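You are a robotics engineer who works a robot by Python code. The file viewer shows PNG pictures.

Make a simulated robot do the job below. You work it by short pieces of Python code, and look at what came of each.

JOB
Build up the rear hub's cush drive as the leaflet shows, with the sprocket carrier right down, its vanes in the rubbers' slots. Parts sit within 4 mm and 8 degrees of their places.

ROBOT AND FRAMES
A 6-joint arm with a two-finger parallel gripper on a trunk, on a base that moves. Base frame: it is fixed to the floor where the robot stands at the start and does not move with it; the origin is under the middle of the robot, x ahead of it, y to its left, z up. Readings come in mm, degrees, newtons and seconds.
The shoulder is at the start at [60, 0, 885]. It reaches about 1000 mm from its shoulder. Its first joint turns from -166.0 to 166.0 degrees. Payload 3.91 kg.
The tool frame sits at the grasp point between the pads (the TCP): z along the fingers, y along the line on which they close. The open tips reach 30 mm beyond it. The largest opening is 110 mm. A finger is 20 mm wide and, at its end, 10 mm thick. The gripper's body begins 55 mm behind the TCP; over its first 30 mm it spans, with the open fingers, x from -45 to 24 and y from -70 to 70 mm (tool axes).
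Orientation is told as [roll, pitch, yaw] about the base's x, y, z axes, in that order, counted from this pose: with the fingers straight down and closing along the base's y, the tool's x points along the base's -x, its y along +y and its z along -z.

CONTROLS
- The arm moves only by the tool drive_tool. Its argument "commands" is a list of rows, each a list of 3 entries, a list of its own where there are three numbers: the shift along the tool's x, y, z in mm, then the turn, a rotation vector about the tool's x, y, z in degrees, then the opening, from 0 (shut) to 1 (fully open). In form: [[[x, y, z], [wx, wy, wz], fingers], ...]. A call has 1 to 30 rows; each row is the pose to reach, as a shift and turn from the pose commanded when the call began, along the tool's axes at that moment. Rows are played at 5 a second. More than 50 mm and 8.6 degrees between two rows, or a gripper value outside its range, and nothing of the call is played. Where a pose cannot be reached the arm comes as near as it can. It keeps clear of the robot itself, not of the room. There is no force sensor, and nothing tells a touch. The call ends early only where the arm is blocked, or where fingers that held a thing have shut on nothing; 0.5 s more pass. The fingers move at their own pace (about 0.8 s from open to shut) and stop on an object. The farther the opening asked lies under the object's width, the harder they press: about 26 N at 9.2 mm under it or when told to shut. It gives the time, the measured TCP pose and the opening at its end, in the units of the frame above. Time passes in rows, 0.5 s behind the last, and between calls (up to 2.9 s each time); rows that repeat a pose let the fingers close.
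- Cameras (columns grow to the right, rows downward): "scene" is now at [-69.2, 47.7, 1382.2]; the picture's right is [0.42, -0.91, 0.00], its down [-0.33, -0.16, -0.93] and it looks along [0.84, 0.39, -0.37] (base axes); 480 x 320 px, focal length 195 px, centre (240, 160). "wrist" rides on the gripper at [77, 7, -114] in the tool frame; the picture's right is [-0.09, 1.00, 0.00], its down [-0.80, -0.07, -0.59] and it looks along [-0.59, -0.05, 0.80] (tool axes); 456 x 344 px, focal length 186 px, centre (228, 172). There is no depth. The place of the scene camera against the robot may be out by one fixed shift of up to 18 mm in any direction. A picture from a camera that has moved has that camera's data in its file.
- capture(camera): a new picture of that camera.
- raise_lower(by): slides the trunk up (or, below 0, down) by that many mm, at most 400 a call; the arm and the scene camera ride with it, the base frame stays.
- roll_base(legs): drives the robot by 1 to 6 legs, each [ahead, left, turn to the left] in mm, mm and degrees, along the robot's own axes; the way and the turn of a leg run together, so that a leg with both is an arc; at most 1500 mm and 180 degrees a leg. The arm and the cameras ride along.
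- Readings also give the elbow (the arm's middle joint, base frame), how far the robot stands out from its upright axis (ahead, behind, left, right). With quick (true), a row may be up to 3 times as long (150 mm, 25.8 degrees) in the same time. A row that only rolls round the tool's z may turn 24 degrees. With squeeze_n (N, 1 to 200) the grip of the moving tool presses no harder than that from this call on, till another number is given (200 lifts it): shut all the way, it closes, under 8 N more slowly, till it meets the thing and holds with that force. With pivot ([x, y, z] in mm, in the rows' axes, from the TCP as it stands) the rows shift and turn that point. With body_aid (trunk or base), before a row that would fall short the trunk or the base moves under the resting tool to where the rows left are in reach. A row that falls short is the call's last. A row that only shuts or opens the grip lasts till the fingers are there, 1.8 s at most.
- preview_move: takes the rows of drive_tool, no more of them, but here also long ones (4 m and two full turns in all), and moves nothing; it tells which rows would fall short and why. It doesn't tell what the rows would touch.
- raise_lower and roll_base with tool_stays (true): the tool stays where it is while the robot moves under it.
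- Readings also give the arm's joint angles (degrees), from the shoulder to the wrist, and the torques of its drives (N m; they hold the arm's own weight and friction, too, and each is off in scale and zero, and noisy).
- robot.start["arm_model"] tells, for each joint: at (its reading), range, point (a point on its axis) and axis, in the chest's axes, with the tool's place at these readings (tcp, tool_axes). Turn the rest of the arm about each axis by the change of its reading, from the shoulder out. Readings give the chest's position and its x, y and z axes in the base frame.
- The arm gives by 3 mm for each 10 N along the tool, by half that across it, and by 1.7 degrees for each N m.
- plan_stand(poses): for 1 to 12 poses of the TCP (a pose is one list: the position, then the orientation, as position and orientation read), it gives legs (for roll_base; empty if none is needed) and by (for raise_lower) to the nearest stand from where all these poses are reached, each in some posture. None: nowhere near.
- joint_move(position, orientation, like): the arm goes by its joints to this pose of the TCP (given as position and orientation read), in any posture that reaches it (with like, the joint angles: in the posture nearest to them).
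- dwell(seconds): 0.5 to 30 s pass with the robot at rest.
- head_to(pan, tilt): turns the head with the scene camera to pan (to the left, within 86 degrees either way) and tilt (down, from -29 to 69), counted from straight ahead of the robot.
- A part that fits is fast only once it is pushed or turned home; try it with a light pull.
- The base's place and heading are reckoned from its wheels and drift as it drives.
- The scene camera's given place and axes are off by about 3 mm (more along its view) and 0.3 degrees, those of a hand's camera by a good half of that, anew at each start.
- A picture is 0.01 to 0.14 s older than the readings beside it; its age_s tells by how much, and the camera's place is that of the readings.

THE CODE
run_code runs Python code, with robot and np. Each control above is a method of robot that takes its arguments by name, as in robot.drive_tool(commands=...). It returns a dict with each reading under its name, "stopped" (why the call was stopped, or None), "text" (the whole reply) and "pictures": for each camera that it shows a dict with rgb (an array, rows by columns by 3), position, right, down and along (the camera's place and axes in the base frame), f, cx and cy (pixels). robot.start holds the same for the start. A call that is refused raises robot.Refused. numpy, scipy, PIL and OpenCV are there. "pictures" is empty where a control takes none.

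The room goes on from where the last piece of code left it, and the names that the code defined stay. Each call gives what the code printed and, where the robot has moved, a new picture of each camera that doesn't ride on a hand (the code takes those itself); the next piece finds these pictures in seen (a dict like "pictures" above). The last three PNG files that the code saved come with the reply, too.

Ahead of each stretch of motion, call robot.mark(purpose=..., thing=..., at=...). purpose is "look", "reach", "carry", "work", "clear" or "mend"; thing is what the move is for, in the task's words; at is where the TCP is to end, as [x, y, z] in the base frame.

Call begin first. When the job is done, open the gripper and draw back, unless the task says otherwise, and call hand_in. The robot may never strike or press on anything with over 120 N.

Request:
begin()

```text
The code runs in /workdir/runs/start0.
t: 0.0
position: [527.2, 291.3, 1164.1]
orientation: [0.0, 0.0, 4.5]
width: 110.0
joint angles: [-38.6, 33.4, 0.0, 33.6, 0.0, 113.1, 34.0]
joint torques: [1.22, -19.79, 0.65, -10.72, -0.79, 0.04, -0.16]
elbow: [211.8, 123.1, 1272.6]
trunk travel left (down, up): [-300.0, 240.0]
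robot x, y, heading: [1.8, 1.8, -0.1]
stands out: [579.0, 280.0, 396.0, 280.0]
chest position: [0.3, 2.0, 887.8]
chest axes: [[1.0, 0.0, -0.001], [0.0, 1.0, -0.0011], [0.001, 0.0011, 1.0]]
head pan, tilt: [24.9, 21.5]
at 0 s; pictures: scene
```

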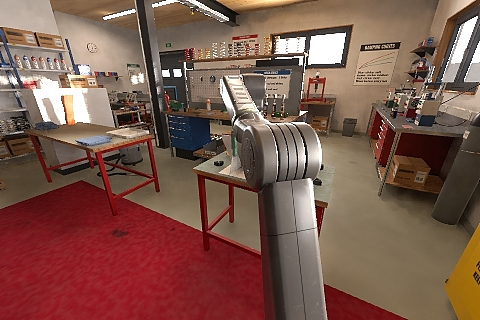

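```python
import numpy as np
from PIL import Image
print({k:v for k,v in robot.start.items() if k not in('pictures',)})
def save(p,name,s=2):
    im=Image.fromarray(p['rgb']); im=im.resize((im.width*s,im.height*s),Image.LANCZOS); im.save(name)
r=robot.capture(camera='wrist'); print(r['text']); w0=r['pictures']['wrist']; save(w0,'w.png',3)
print({k:v for k,v in w0.items() if k!='rgb'})
r=robot.capture(camera='scene'); s0=r['pictures']['scene']; save(s0,'s.png',3)
print({k:v for k,v in s0.items() if k!='rgb'})
```

```text
{'stopped': None, 'text': 't: 0.0\nposition: [527.2, 291.3, 1164.1]\norientation: [0.0, 0.0, 4.5]\nwidth: 110.0\njoint angles: [-38.6, 33.4, 0.0, 33.6, 0.0, 113.1, 34.0]\njoint torques: [1.22, -19.79, 0.65, -10.72, -0.79, 0.04, -0.16]\nelbow: [211.8, 123.1, 1272.6]\ntrunk travel left (down, up): [-300.0, 240.0]\nrobot x, y, heading: [1.8, 1.8, -0.1]\nstands out: [579.0, 280.0, 396.0, 280.0]\nchest position: [0.3, 2.0, 887.8]\nchest axes: [[1.0, 0.0, -0.001], [0.0, 1.0, -0.0011], [0.001, 0.0011, 1.0]]\nhead pan, tilt: [24.9, 21.5]', 't': 0.0, 'position': [527.2, 291.3, 1164.1], 'orientation': [0.0, 0.0, 4.5], 'width': 110.0, 'joint angles': [-38.6, 33.4, 0.0, 33.6, 0.0, 113.1, 34.0], 'joint torques': [1.22, -19.79, 0.65, -10.72, -0.79, 0.04, -0.16], 'elbow': [211.8, 123.1, 1272.6], 'trunk travel left (down, up)': [-300.0, 240.0], 'robot x, y, heading': [1.8, 1.8, -0.1], 'stands out': [579.0, 280.0, 396.0, 280.0], 'chest position': [0.3, 2.0, 887.8], 'chest axes': [[1.0, 0.0, -0.001], [0.0, 1.0, -0.0011], [0.001, 0.0011, 1.0]], 'head pan, tilt': [24.9, 21.5], 'arm_model': {'at': [-38.58, 33.37, 0.0, 33.55, 0.02, 113.07, 34.04], 'range': [[-164.0, 164.0], [-84.0, 118.0], [0.0, 0.0], [2.0, 152.0], [-164.0, 164.0], [-115.0, 115.0], [-172.0, 172.0]], 'point':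 [[59.3, -0.8, -183.8], [59.2, -1.0, -3.8], [114.5, 43.2, 104.0], [211.1, 120.1, 383.0], [309.2, 198.4, 382.4], [525.8, 287.9, 478.6], [525.9, 287.9, 408.6]], 'axis': [[0.001, 0.0011, -1.0], [-0.6236, 0.7818, 0.0002], [0.0, 0.0, 0.0], [-0.6236, 0.7818, 0.0002], [0.7189, 0.5733, 0.3932], [-0.6237, 0.7817, 0.0006], [0.0008, 0.0014, -1.0]], 'slides': [False, False, False, False, False, False, False], 'tcp': [526.0, 288.1, 273.6], 'tool_axes': [[-0.9968, -0.0793, -0.0009], [-0.0793, 0.9968, 0.0013], [0.0008, 0.0014, -1.0]]}}
taken
{'position': array([ 449.7,  291.9, 1278.8]), 'right': array([8.8e-03, 1.0e+00, 1.0e-04]), 'down': array([ 0.805 , -0.0071,  0.5932]), 'along': array([ 0.5932, -0.0052, -0.8051]), 'f': 186.2, 'cx': 228.0, 'cy': 172.0, 'age_s': 0.05}
{'position': array([ -69.2,   47.7, 1382.2]), 'right': array([ 4.210e-01, -9.071e-01,  6.000e-04]), 'down': array([-0.3336, -0.1554, -0.9298]), 'along': array([ 0.8435,  0.3912, -0.368 ]), 'f': 194.8, 'cx': 240.0, 'cy': 160.0, 'age_s': 0.035}
at 0 s; pictures: w.png, s.png
```

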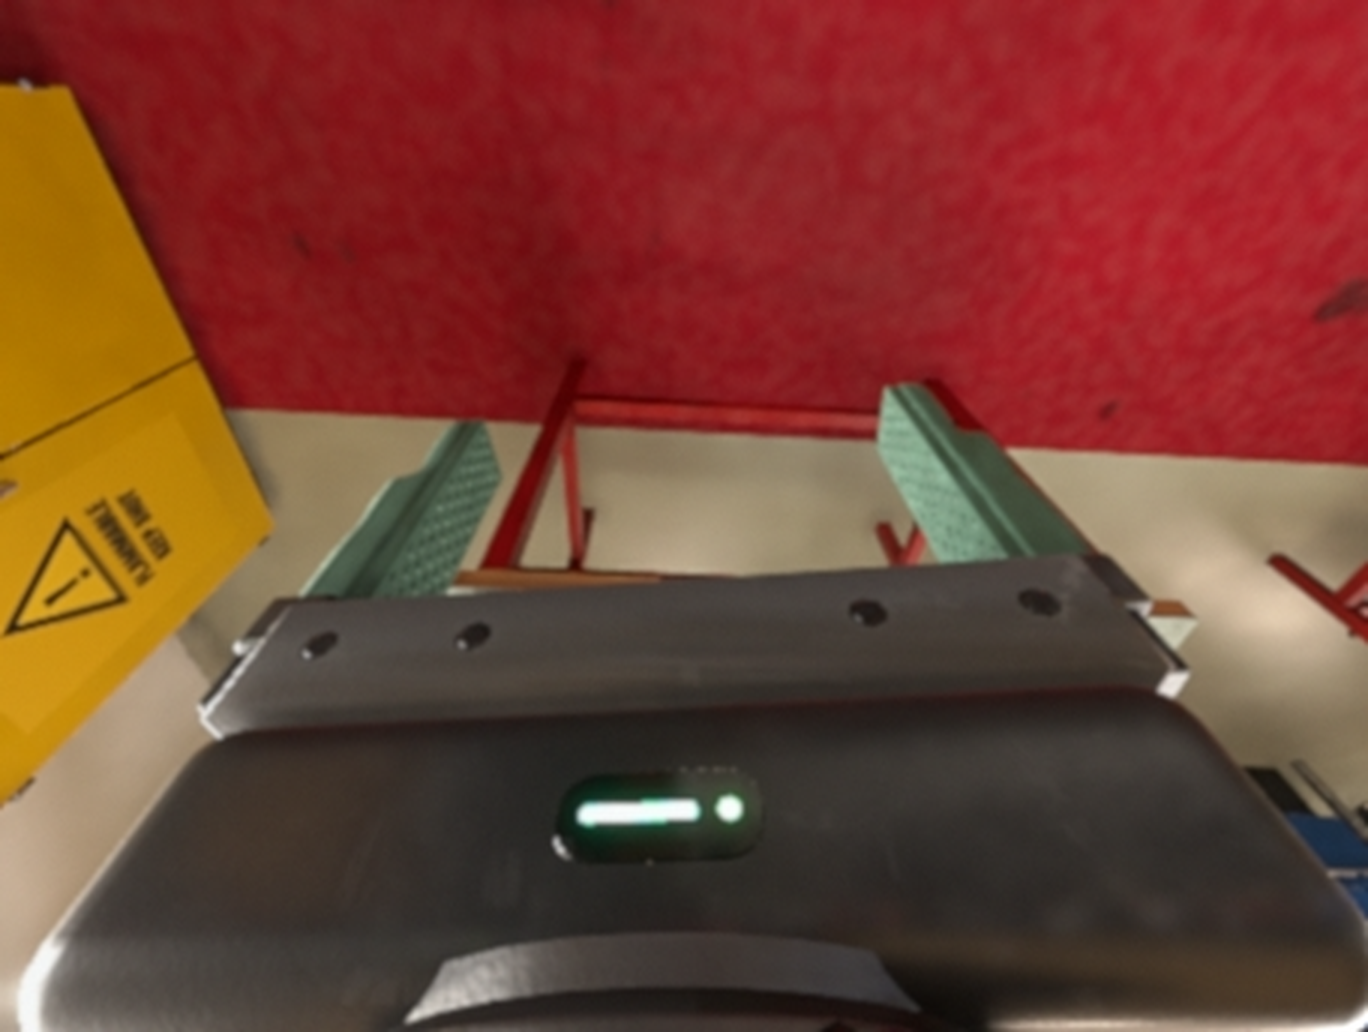

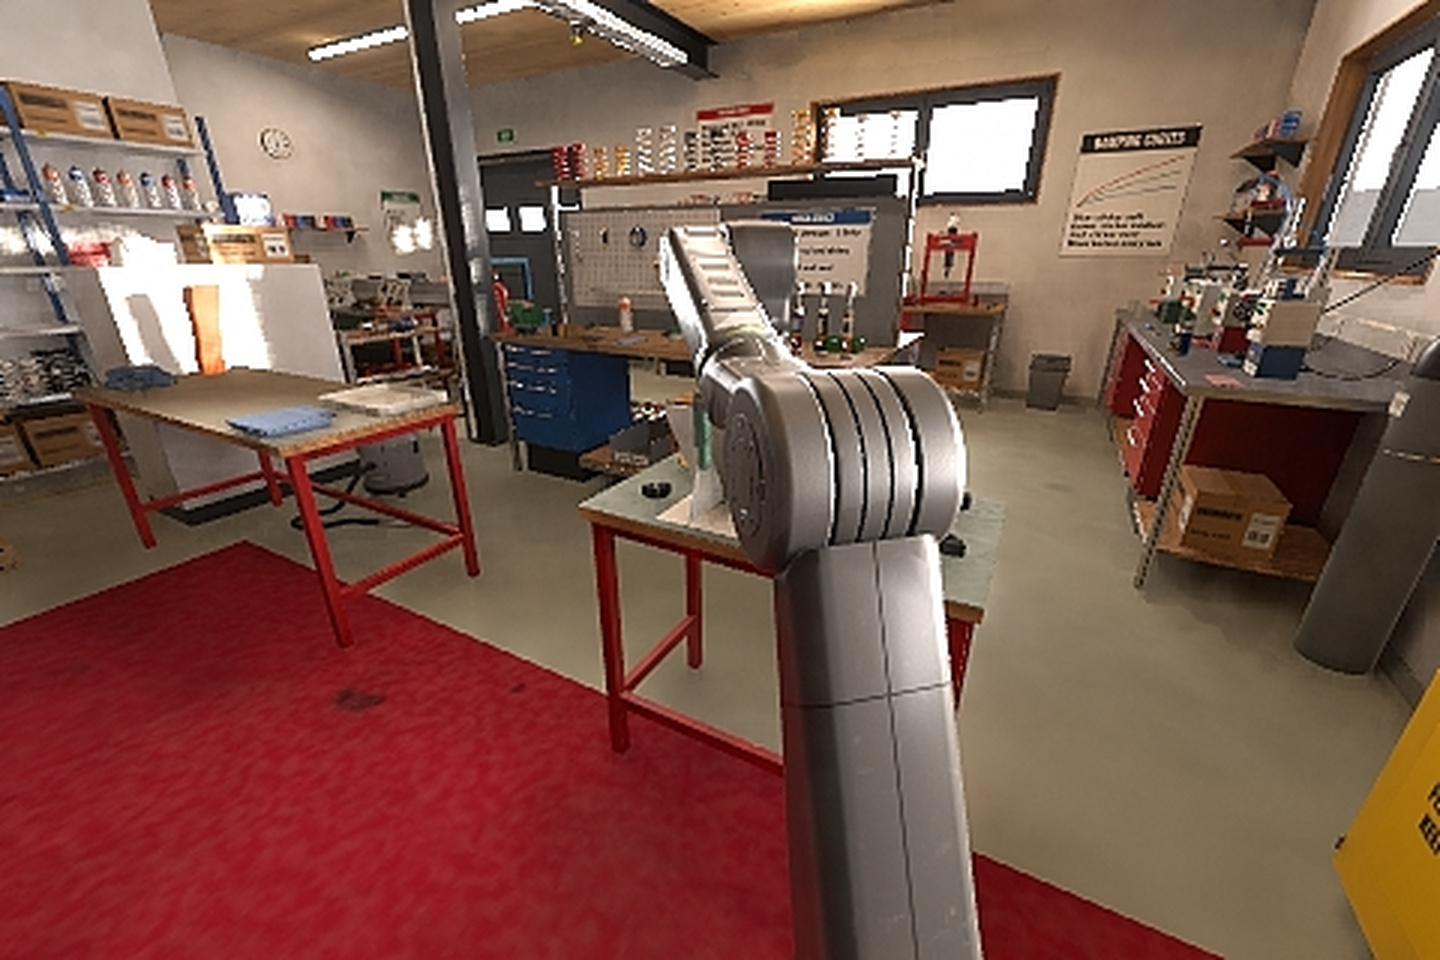

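```python
def ray(p,u,v):
    d=np.array(p['along'])+np.array(p['right'])*(u-p['cx'])/p['f']+np.array(p['down'])*(v-p['cy'])/p['f']
    return np.array(p['position'],float),d/np.linalg.norm(d)
def onz(p,u,v,z):
    o,d=ray(p,u,v); return o+d*(z-o[2])/d[2]
def proj(p,X):
    X=np.asarray(X,float)-p['position']; z=X@p['along']
    return np.stack([p['cx']+p['f']*(X@p['right'])/z,p['cy']+p['f']*(X@p['down'])/z],-1)
def tri(obs):
    A=np.zeros((3,3));b=np.zeros(3)
    for p,u,v in obs:
        o,d=ray(p,u,v);M=np.eye(3)-np.outer(d,d);A+=M;b+=M@o
    X=np.linalg.solve(A,b)
    return X,[np.round(proj(p,X)-[u,v],1) for p,u,v in obs]
np.set_printoptions(precision=1,suppress=True)
print(onz(s0,620/3,750/3,0),onz(s0,695/3,667/3,0))
print(onz(w0,578/3,362/3,0),onz(w0,930/3,382/3,0),onz(w0,590/3,512/3,0),onz(w0,882/3,526/3,0))
print(tri([(s0,580/3,507/3),(w0,1195/3,620/3)]))
print(tri([(s0,983/3,607/3),(w0,455/3,587/3)]))
for z in(700,750,800): print(z,[onz(s0,u/3,v/3,z) for u,v in[(580,507),(983,607),(1005,502)]])
```

```text
[1000.5  870.1    0. ] [1423.5  837.5    0. ]
[937.6  37.1   0. ] [995.  881.6   0. ] [1375.5   17.9    0. ] [1432.8  853.9    0. ]
(array([958.5, 902.2, 804.9]), [array([-0.6, -0.6]), array([-2.1, -0.7])])
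(array([930.5,  -0.3, 781.2]), [array([-1.2,  1. ]), array([-1.7,  1.8])])
700 [array([1137.6, 1045.6,  700. ]), array([1080.7,  -13.1,  700. ]), array([1686.2,  -48.9,  700. ])]
750 [array([1049.2,  972.4,  750. ]), array([996.5,  -8.7, 750. ]), array([1557.6,  -41.8,  750. ])]
800 [array([960.7, 899.3, 800. ]), array([912.2,  -4.2, 800. ]), array([1428.9,  -34.7,  800. ])]
at 0 s; pictures: none, as the robot has not moved
```

```python
from scipy.spatial.transform import Rotation as Rot, Slerp
R0=np.diag([-1.,1,-1])
def Rof(o): return Rot.from_euler('xyz',o,degrees=True).as_matrix()@R0
def oof(R): return Rot.from_matrix(R@R0).as_euler('xyz',degrees=True)
S={'p':np.array(robot.start['position']),'R':Rof(robot.start['orientation']),'g':1.0,'last':robot.start}
def sync(r):
    S['p']=np.array(r['position'],float);S['R']=Rof(r['orientation']);S['last']=r
def brief(r):
    print({k:r.get(k) for k in('t','position','orientation','width','joint angles','joint torques','stopped')})
def rows_of(poses):
    out=[]
    for p,R,g in poses:
        out.append([(S['R'].T@(p-S['p'])).tolist(),Rot.from_matrix(S['R'].T@R).as_rotvec(degrees=True).tolist(),float(np.clip(g,0,1))])
    return out
def play(poses,**kw):
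    r=None
    for i in range(0,len(poses),30):
        ch=poses[i:i+30]
        r=robot.drive_tool(commands=rows_of(ch),**kw)
        S['p'],S['R'],S['g']=np.array(ch[-1][0],float),ch[-1][1],ch[-1][2];S['last']=r
        if r['stopped']:
            print('STOPPED',r['text']);sync(r);break
    brief(r);return r
# swing about the shoulder
c=np.array([60,0,0.]);poses=[]
n=18
for i in range(1,n+1):
    s=i/n; s=0.6*s+0.4*(3*s*s-2*s**3)
    Rz=Rot.from_euler('z',-72*s,degrees=True).as_matrix()
    q=Rz@(S['p']-c); q[:2]*=1-0.08*s
    poses.append((c+q,Rof([0,0,4.5-24*s]),1.0))
print(poses[-1][0]); print(robot.preview_move(commands=rows_of(poses))['text'])
robot.mark(purpose='look',thing='table with the hub and leaflet',at=poses[-1][0].tolist())
r=play(poses)
print(r['pictures'].keys())
robot.mark(purpose='reach',thing='table with the hub',at=[930,85,1164])
r=robot.roll_base(legs=[[480,455,-3.5]]);print(r['text']);sync(r)
r=robot.head_to(pan=5,tilt=38);print(r['text'])
s1=robot.capture(camera='scene')['pictures']['scene'];save(s1,'s.png',3)
```

```text
[ 447.7 -326.  1164.1]
every row is in reach
{'t': 4.1, 'position': [449.2, -329.1, 1163.2], 'orientation': [0.1, 0.0, -19.3], 'width': 110.0, 'joint angles': [32.8, 26.7, 0.0, 43.4, 0.0, 109.9, -13.4], 'joint torques': [1.33, -17.42, 0.45, -10.3, -0.95, -0.07, -0.09], 'stopped': None}
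dict_keys([])
t: 9.9
position: [539.6, -248.5, 1165.2]
orientation: [0.2, 0.1, -20.2]
width: 110.0
joint angles: [32.9, 26.8, 0.0, 43.2, 0.2, 110.0, -13.5]
joint torques: [0.9, -17.85, -0.21, -10.36, -0.84, -0.05, -0.08]
elbow: [278.5, 3.1, 1290.5]
trunk travel left (down, up): [-300.0, 240.0]
robot x, y, heading: [93.1, 87.8, -0.7]
stands out: [538.0, 280.0, 280.0, 399.0]
chest position: [94.9, 87.3, 889.2]
chest axes: [[0.9999, -0.0149, -0.0008], [0.0149, 0.9999, 0.0009], [0.0008, -0.0009, 1.0]]
head pan, tilt: [24.9, 21.5]
stopped in leg 1: the robot was blocked (the scanner: something stands in the base's way); the commanded pose is now the measured one
t: 11.2
position: [539.7, -248.5, 1165.2]
orientation: [0.2, 0.1, -20.2]
width: 110.0
joint angles: [32.9, 26.8, 0.0, 43.2, 0.2, 110.0, -13.5]
joint torques: [1.04, -17.54, 0.41, -9.8, -0.91, -0.07, -0.18]
elbow: [278.5, 3.1, 1290.5]
trunk travel left (down, up): [-300.0, 240.0]
robot x, y, heading: [93.1, 87.8, -0.7]
stands out: [538.0, 280.0, 280.0, 399.0]
chest position: [94.9, 87.3, 889.2]
chest axes: [[0.9999, -0.0149, -0.0008], [0.0149, 0.9999, 0.0009], [0.0008, -0.0009, 1.0]]
head pan, tilt: [5.0, 38.1]
at 11 s; pictures: scene, s.png
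```

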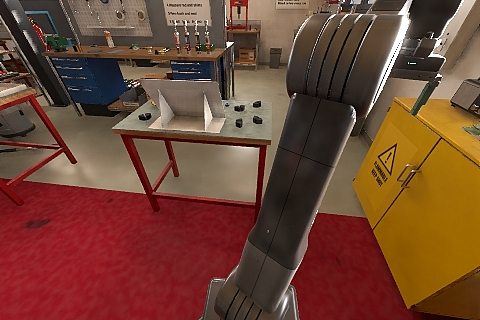

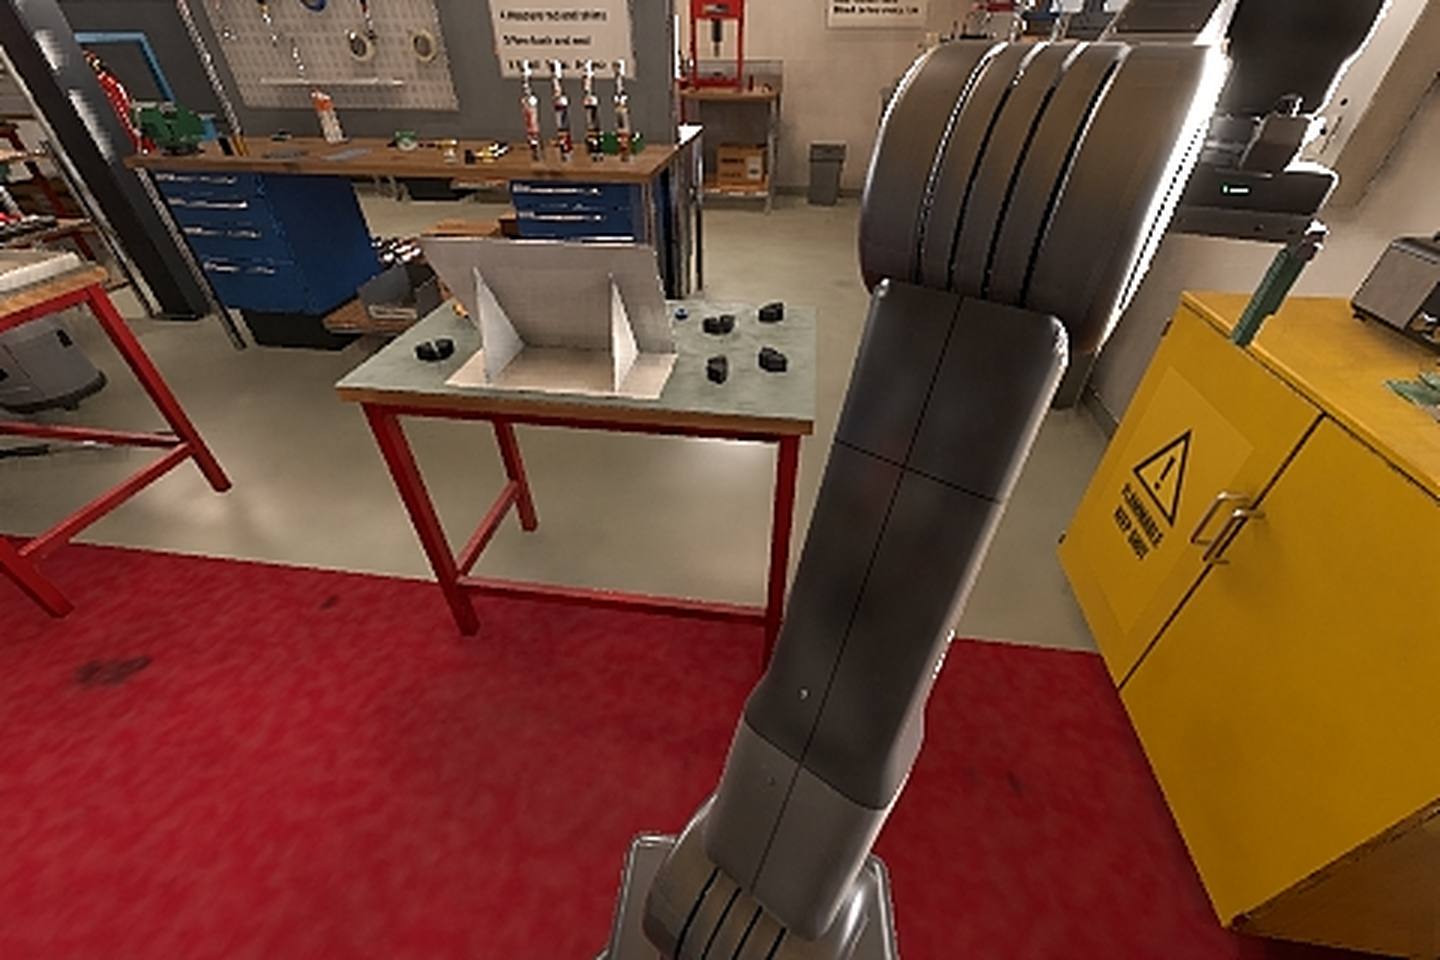

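```python
robot.mark(purpose='look',thing='floor round the base',at=S['p'].tolist())
r=robot.head_to(pan=62,tilt=52)
s2=robot.capture(camera='scene')['pictures']['scene'];save(s2,'s.png',3)
print({k:v for k,v in s2.items() if k!='rgb'})
```

```text
{'position': array([ -33.6,  164.1, 1329.1]), 'right': array([ 0.9, -0.5, -0. ]), 'down': array([-0.4, -0.7, -0.6]), 'along': array([ 0.3,  0.5, -0.8]), 'f': 194.8, 'cx': 240.0, 'cy': 160.0, 'age_s': 0.026}
at 13 s; pictures: scene, s.png
```

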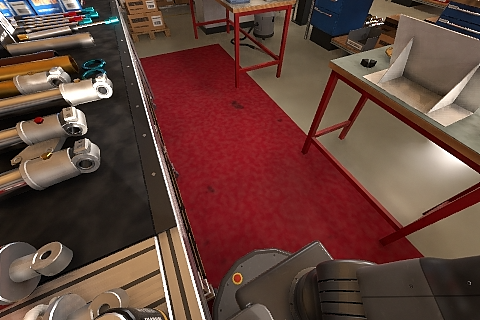

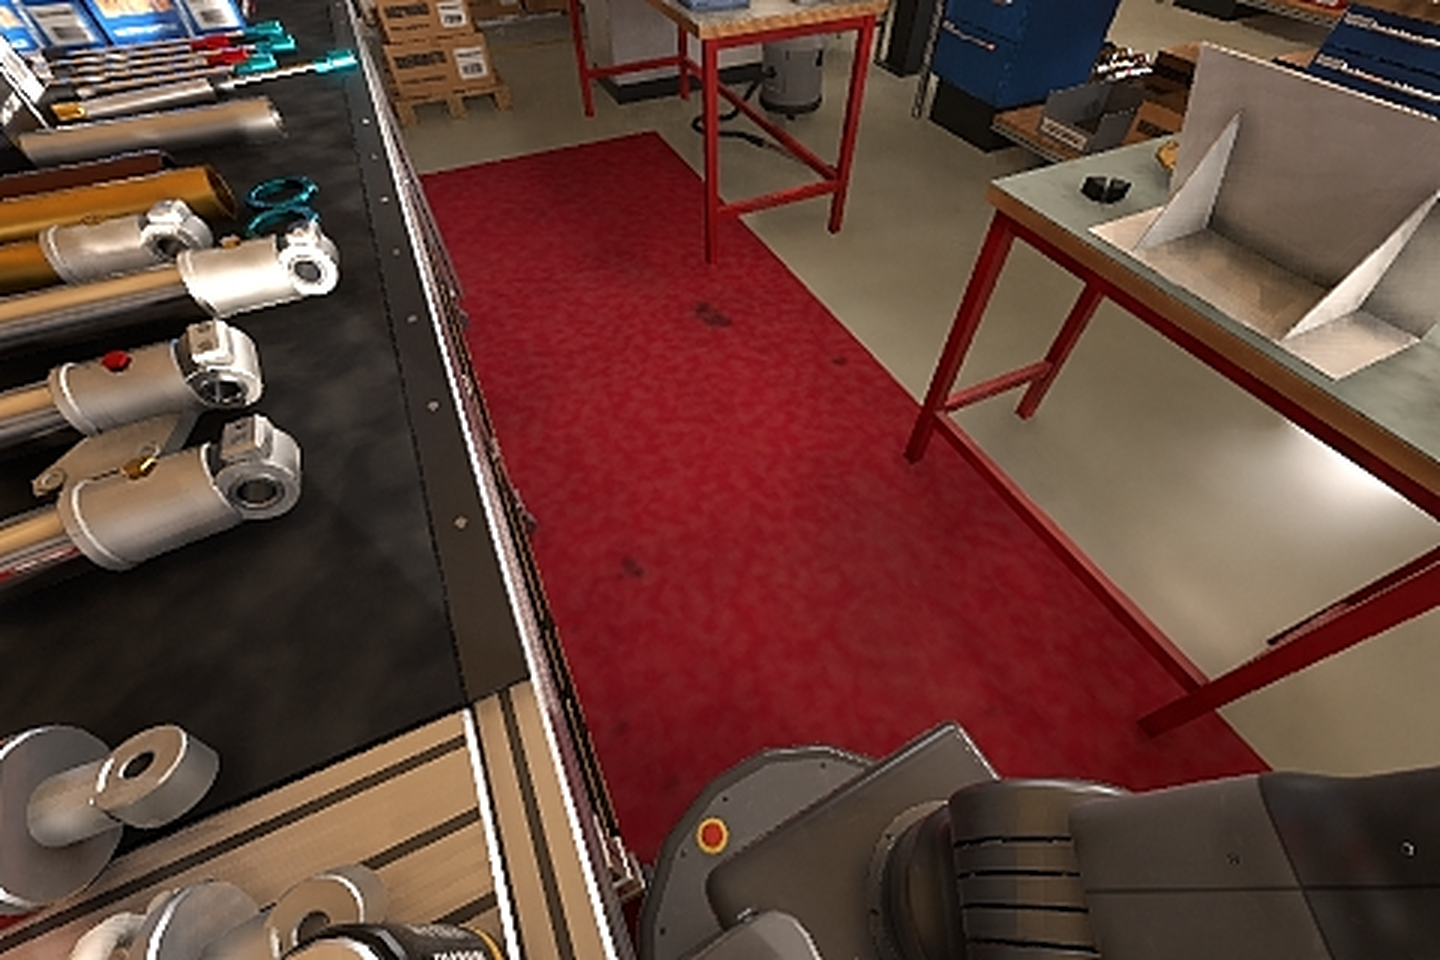

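```python
import cv2
def ortho(p,z,x0,x1,y0,y1,res,grid=None,interp=cv2.INTER_CUBIC):
    # picture: up=+x, left=+y
    xs=np.arange(x1,x0,-res);ys=np.arange(y1,y0,-res)
    X,Y=np.meshgrid(xs,ys,indexing='ij');P=np.stack([X,Y,np.full_like(X,z)],-1).astype(float)
    uv=proj(p,P).astype(np.float32);bad=((P-p['position'])@p['along'])<1
    uv[bad]=-10
    im=cv2.remap(p['rgb'],uv[...,0],uv[...,1],interp)
    if grid:
        for x in np.arange(np.ceil(x0/grid)*grid,x1,grid):
            v=int((x1-x)/res);cv2.line(im,(0,v),(im.shape[1],v),(0,255,255),1);cv2.putText(im,str(int(x)),(2,v-2),0,0.4,(255,255,0))
        for y in np.arange(np.ceil(y0/grid)*grid,y1,grid):
            u=int((y1-y)/res);cv2.line(im,(u,0),(u,im.shape[0]),(0,255,255),1);cv2.putText(im,str(int(y)),(u+2,12),0,0.4,(255,255,0))
    return im
ims=[ortho(p,0,-500,4000,-1800,2200,8,500) for p in(s0,s1,s2)]
Image.fromarray(np.hstack(ims)).save('m.png')
print('cab',onz(s1,1060/3,552/3,0),onz(s1,1228/3,925/3,0),onz(s0,1337/3,862/3,0),onz(w0,90,175,0))
print('cab top',tri([(s1,1183/3,292/3),(s1,1183/3,292/3+0.01)])[0], [onz(s1,1183/3,292/3,z) for z in (850,900,950,1000)])
print('bottle',onz(s0,1300/3,660/3,0),onz(s0,1370/3,672/3,0),'bench leg',onz(s0,1140/3,586/3,0),onz(s0,1105/3,415/3,0))
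print('blue bench',onz(s1,700/3,290/3,0),onz(s1,240/3,348/3,0),onz(s1,676/3,300/3,0),[onz(s1,645/3,178/3,z) for z in (850,900,950)],[onz(s1,125/3,158/3,z) for z in (850,900,950)])
print('table',[onz(s1,u/3,v/3,795) for u,v in[(336,386),(813,421),(817,306)]])
print(tri([(s0,580/3,507/3),(s1,336/3,386/3),(s2,990/3,181/3),(w0,1195/3,620/3)]))
```

```text
cab [1445.2 -904.3    0. ] [ 445.3 -840.5    0. ] [1447.3 -899.3    0. ] [1413.5 -907.9    0. ]
cab top [  24.9   95.8 1351.8] [array([1455.6, -894.1,  850. ]), array([1313.1, -795.4,  900. ]), array([1170.5, -696.8,  950. ]), array([1028. , -598.2, 1000. ])]
bottle [ 2380.2 -1129.7     0. ] [ 2400.5 -1326.2     0. ] bench leg [2729. -697.    0.] [5989.1 -941.7    0. ]
blue bench [3703.1  489.8    0. ] [2692.3 2827.7    0. ] [3522.6  620.8    0. ] [array([2636.2,  591.1,  850. ]), array([2376. ,  541.7,  900. ]), array([2115.8,  492.4,  950. ])] [array([2917.3, 3112.9,  850. ]), array([2629.1, 2812.3,  900. ]), array([2340.9, 2511.7,  950. ])]
table [array([976.3, 913.6, 795. ]), array([913.8,  -5. , 795. ]), array([1450.2,  -43.3,  795. ])]
(array([959.1, 902.1, 805. ]), [array([-0.5, -0.6]), array([-0.5,  0. ]), array([0.2, 0.3]), array([-2.1, -0.6])])
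at 13 s; pictures: m.png
```

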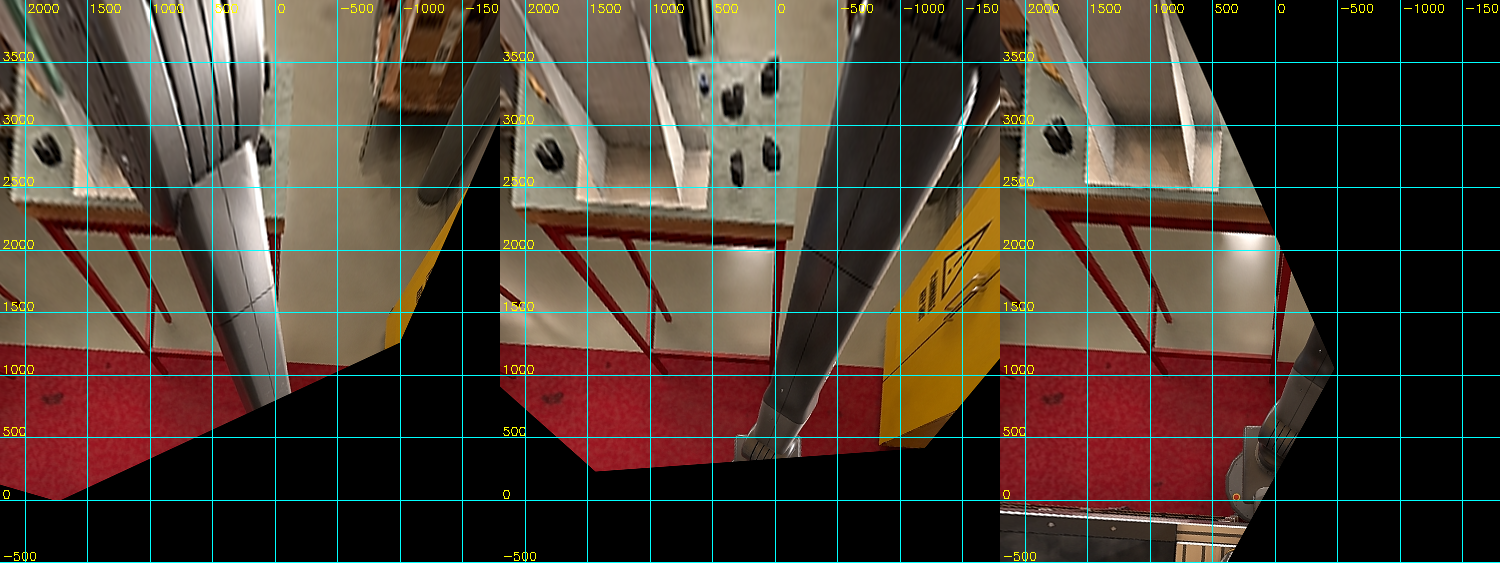

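```python
r=robot.head_to(pan=-65,tilt=55)
s3=robot.capture(camera='scene')['pictures']['scene'];save(s3,'s.png',2)
w=robot.capture(camera='wrist')['pictures']['wrist']
Image.fromarray(np.hstack([ortho(p,0,-700,1800,-1500,700,5,500) for p in (s3,w)])).save('m.png')
```

```text
at 15 s; pictures: scene, s.png, m.png
```

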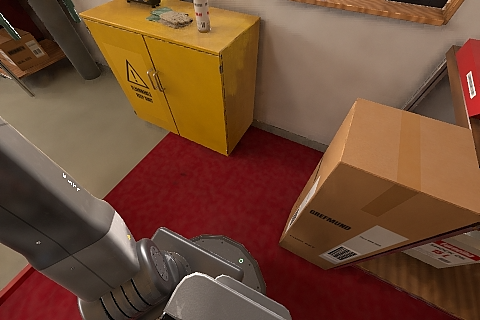

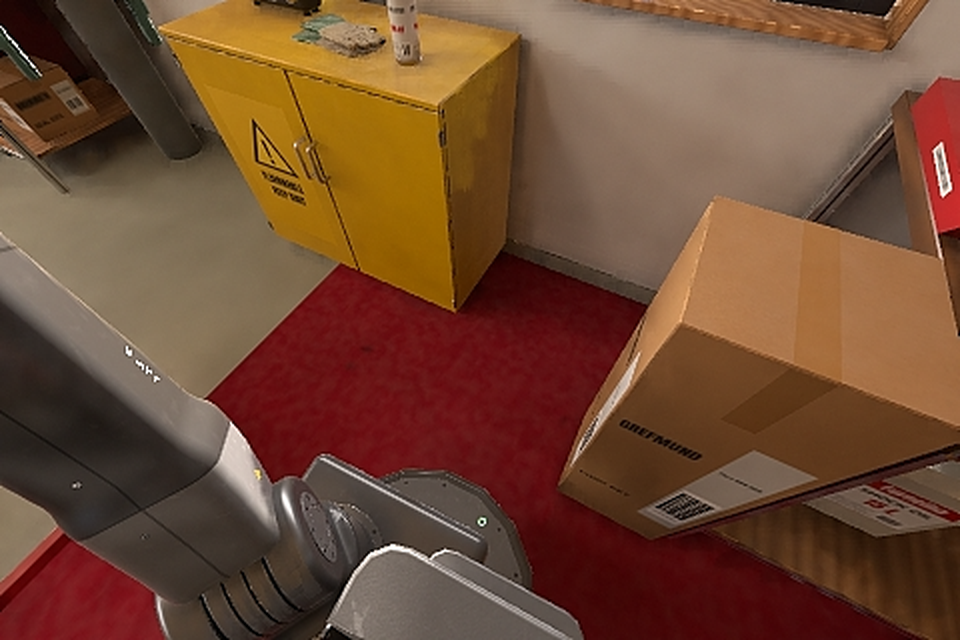

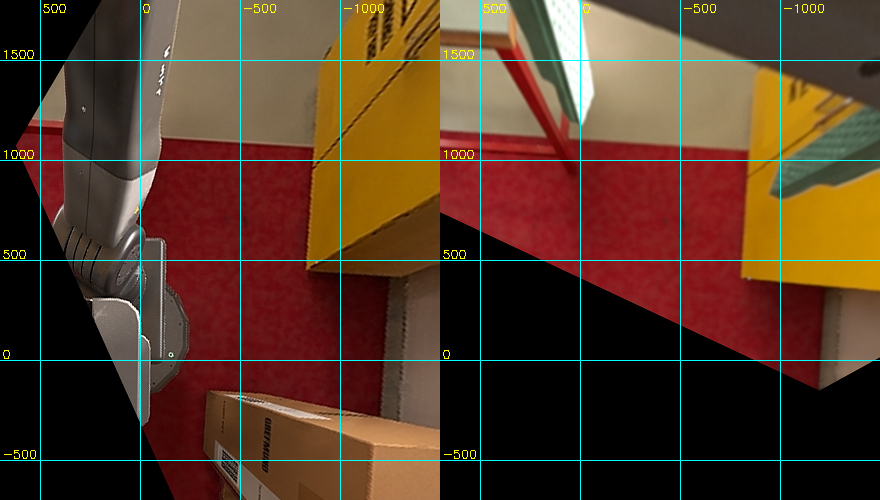

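```python
def leg(a,b):
    # a,b: x,y,heading ; straight-line displacement expressed at the mid heading (arc)
    dth=np.radians(b[2]-a[2]);h=np.radians(a[2])+dth/2
    d=np.array(b[:2])-np.array(a[:2]);k=1 if abs(dth)<1e-6 else (dth/2)/np.sin(dth/2)
    return [float(k*(d[0]*np.cos(h)+d[1]*np.sin(h))),float(k*(-d[0]*np.sin(h)+d[1]*np.cos(h))),float(b[2]-a[2])]
a=r['robot x, y, heading'];b=[560,-395,-3.7];c_=[1560,-460,-3.7]
robot.mark(purpose='reach',thing='working side of the table with the hub',at=[1990,-820,1165])
robot.head_to(pan=35,tilt=35)
r=robot.roll_base(legs=[leg(a,b),leg(b,c_)]);print(r['text']);sync(r)
s4=robot.capture(camera='scene')['pictures']['scene'];save(s4,'s.png',3)
Image.fromarray(ortho(s4,0,1000,3500,-1300,1500,5,500)).save('m.png')
```

```text
t: 26.1
position: [1975.4, -841.0, 1165.6]
orientation: [0.3, 0.1, -23.8]
width: 110.0
joint angles: [32.9, 26.9, 0.0, 42.7, 0.1, 110.5, -13.5]
joint torques: [0.92, -17.13, -0.45, -10.89, -0.73, -0.11, -0.02]
elbow: [1728.2, -575.0, 1294.4]
trunk travel left (down, up): [-300.0, 240.0]
robot x, y, heading: [1551.0, -478.5, -4.3]
stands out: [538.0, 280.0, 280.0, 399.0]
chest position: [1553.0, -479.3, 884.8]
chest axes: [[0.9971, -0.0765, -0.0006], [0.0765, 0.9971, 0.0009], [0.0005, -0.0009, 1.0]]
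head pan, tilt: [34.9, 35.1]
at 26 s; pictures: scene, s.png, m.png
```

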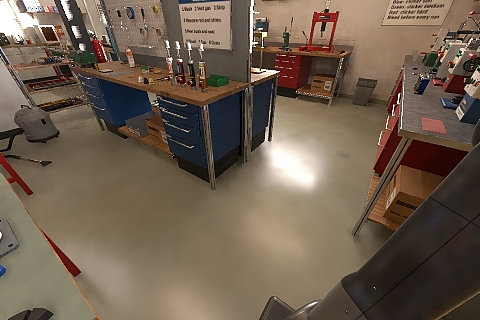

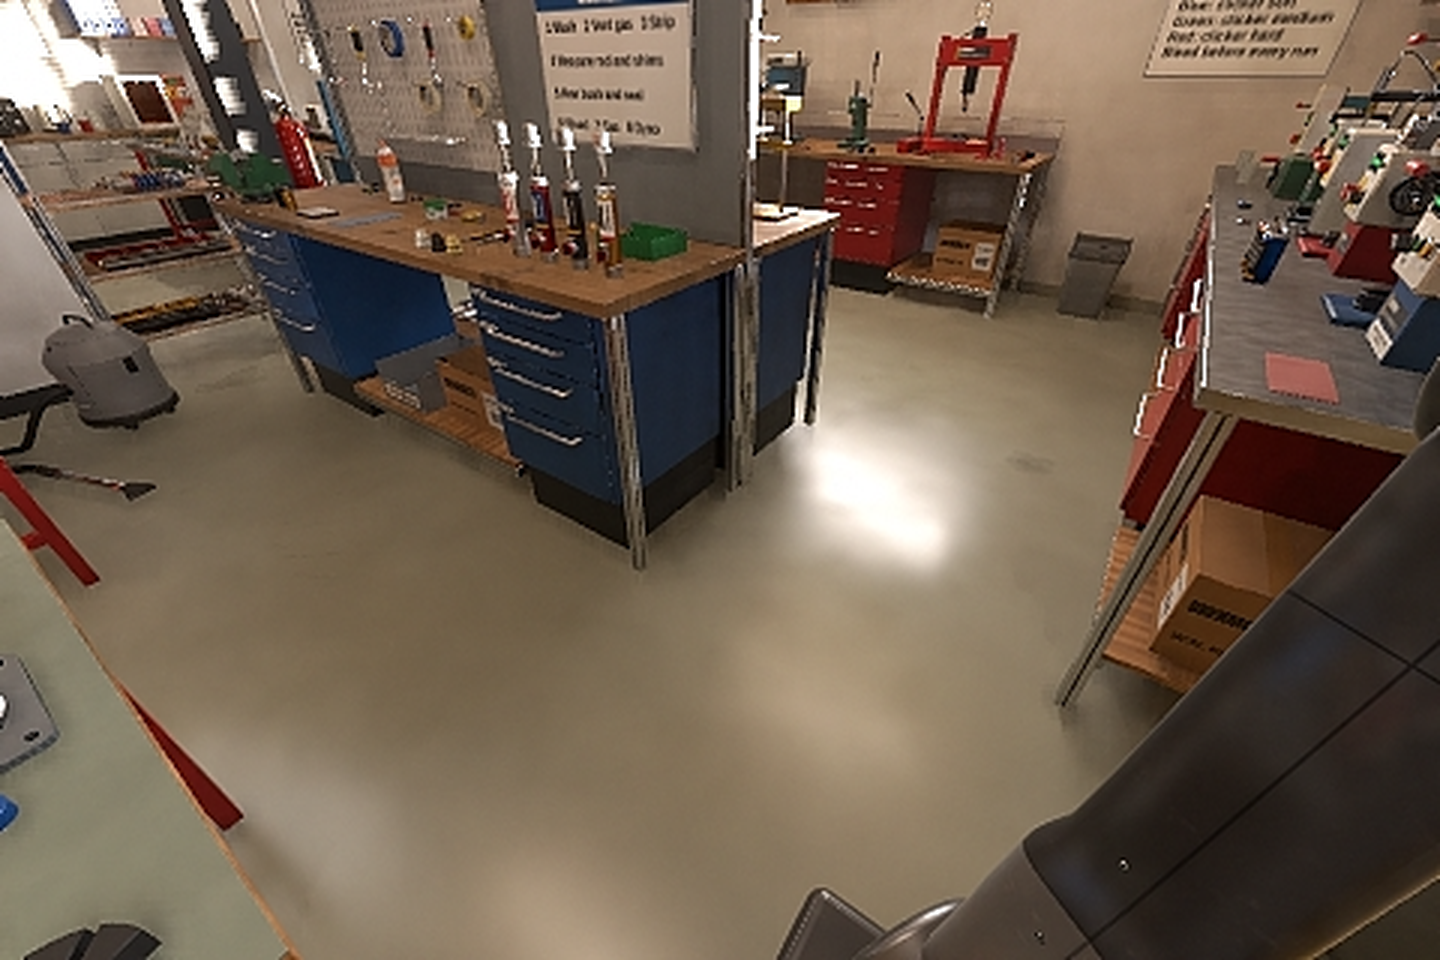

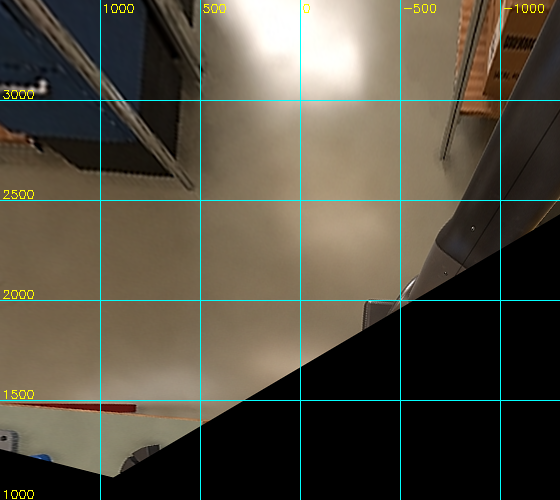

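```python
print([onz(s4,u/3,v/3,805) for u,v in[(0,518),(296,955)]], tri([(s1,420/3,238/3),(s2,1203/3,43/3)]))
a=r['robot x, y, heading'];b=[1900,-150,86];c_=[1815,370,176]
robot.mark(purpose='reach',thing='working side of the table with the hub',at=[1390,735,1165])
r=robot.roll_base(legs=[leg(a,b),leg(b,c_)]);print(r['text']);sync(r)
r=robot.head_to(pan=0,tilt=42);sync(r)
s5=robot.capture(camera='scene')['pictures']['scene'];save(s5,'s.png',3)
w5=robot.capture(camera='wrist')['pictures']['wrist'];save(w5,'w.png',3)
```

```text
[array([1512.7,  861.3,  805. ]), array([1442.6,  -58.6,  805. ])] (array([1157.5,  760.1, 1026.9]), [array([-0.4, -0.6]), array([-0.1,  0.9])])
t: 34.0
position: [1461.1, 777.2, 1163.4]
orientation: [0.2, 0.1, 152.2]
width: 110.0
joint angles: [32.9, 26.8, 0.0, 42.7, 0.1, 110.5, -13.5]
joint torques: [0.78, -18.61, 0.46, -9.95, -0.68, -0.04, -0.11]
elbow: [1684.5, 495.9, 1291.3]
trunk travel left (down, up): [-300.0, 240.0]
robot x, y, heading: [1858.2, 384.8, 171.1]
stands out: [539.0, 280.0, 280.0, 399.0]
chest position: [1855.2, 386.0, 884.3]
chest axes: [[-0.9888, 0.1489, -0.0013], [-0.1489, -0.9888, 0.0013], [-0.0011, 0.0014, 1.0]]
head pan, tilt: [34.9, 35.1]
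cut short: leg 1, 2
at 35 s; pictures: scene, s.png, w.png
```

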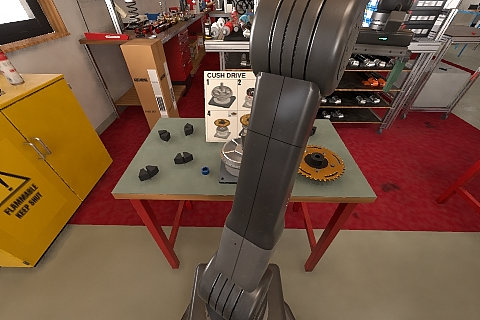

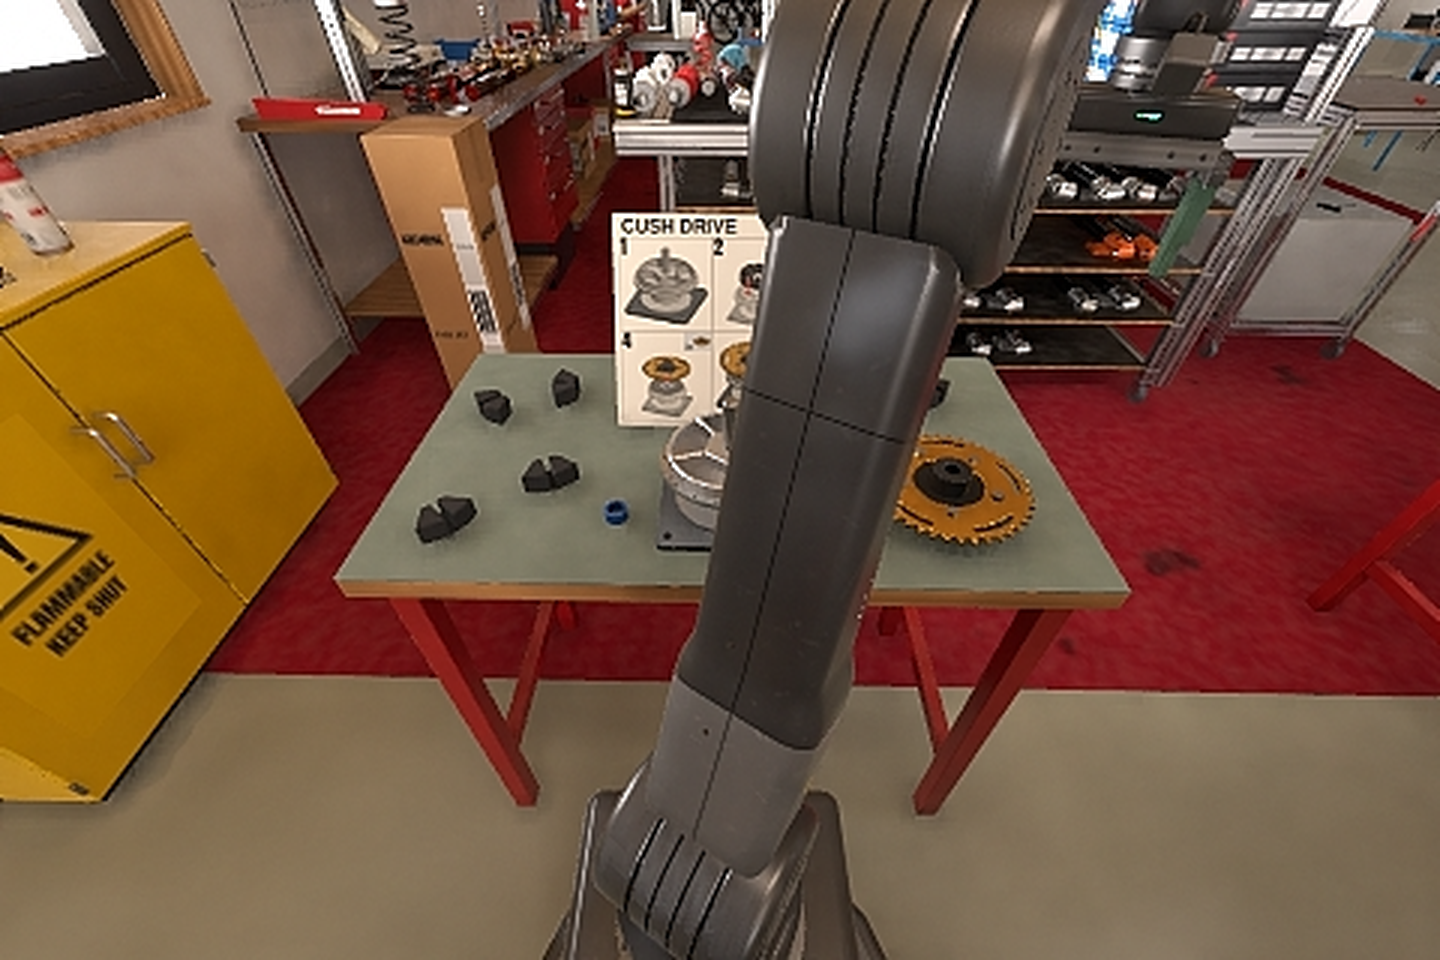

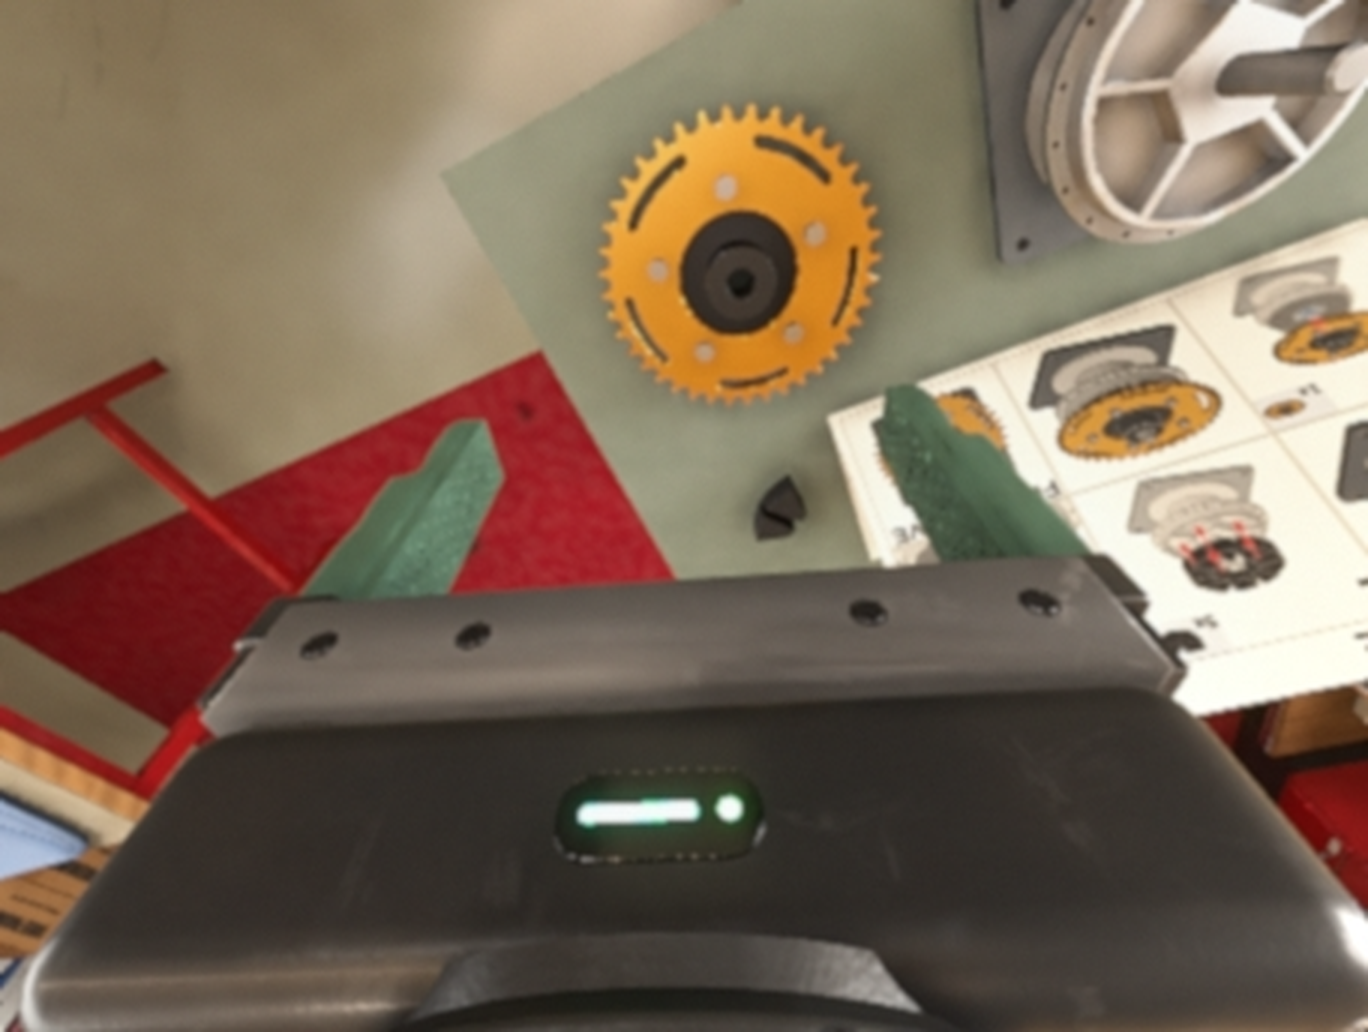

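```python
print('corner',tri([(s5,1131/3,591/3),(w5,441/3,176/3)]))
print('carrier top',tri([(s5,952/3,467/3),(w5,741/3,282/3)]))
print('axle top',tri([(s5,730/3,385/3),(w5,1355/3,68/3)]))
for z in (805,):
  print([onz(s5,u/3,v/3,z) for u,v in[(334,578),(1131,591),(987,358),(480,353)]])
  print('rub',[onz(s5,u/3,v/3,z+15) for u,v in[(446,518),(550,473),(493,405),(566,386)]], onz(w5,780/3,510/3,z+15),'spacer',onz(s5,616/3,512/3,z+10))
  print('leaf',onz(s5,619/3,426/3,z),onz(w5,828/3,415/3,z),onz(s5,611/3,213/3,1030))
print(s5['position'],w5['position'])
def crop(p,u0,v0,u1,v1,s,name=None,rot=False):
    im=Image.fromarray(p['rgb'][v0:v1,u0:u1]).resize(((u1-u0)*s,(v1-v0)*s),Image.BICUBIC)
    if rot: im=im.rotate(180)
    if name: im.save(name)
    return im
crop(s5,125,60,265,195,8,'c.png')
```

```text
corner (array([1587.2,  908.6,  793.6]), [array([0.5, 0.1]), array([0.7, 0.1])])
carrier top (array([1414.5,  754.4,  854. ]), [array([0.7, 0.3]), array([1.3, 0.3])])
axle top (array([1371.1,  475.6,  969.9]), [array([1.4, 1.9]), array([7.7, 1.1])])
[array([1439.2,   -2.8,  805. ]), array([1593.8,  895.9,  805. ]), array([1087.8,  983.6,  805. ]), array([933.5,  85.6, 805. ])]
rub [array([1373.7,  113.9,  820. ]), array([1306.5,  236.4,  820. ]), array([1129.4,  138.2,  820. ]), array([1091.7,  248.2,  820. ])] [1195.1  833.4  820. ] spacer [1389.7  322.8  815. ]
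leaf [1193.2  329.6  805. ] [1257.3  749.1  805. ] [ 920.5  348.7 1030. ]
[1927.8  375.8 1341.1] [1526.3  736.2 1279.3]
at 35 s; pictures: c.png
```

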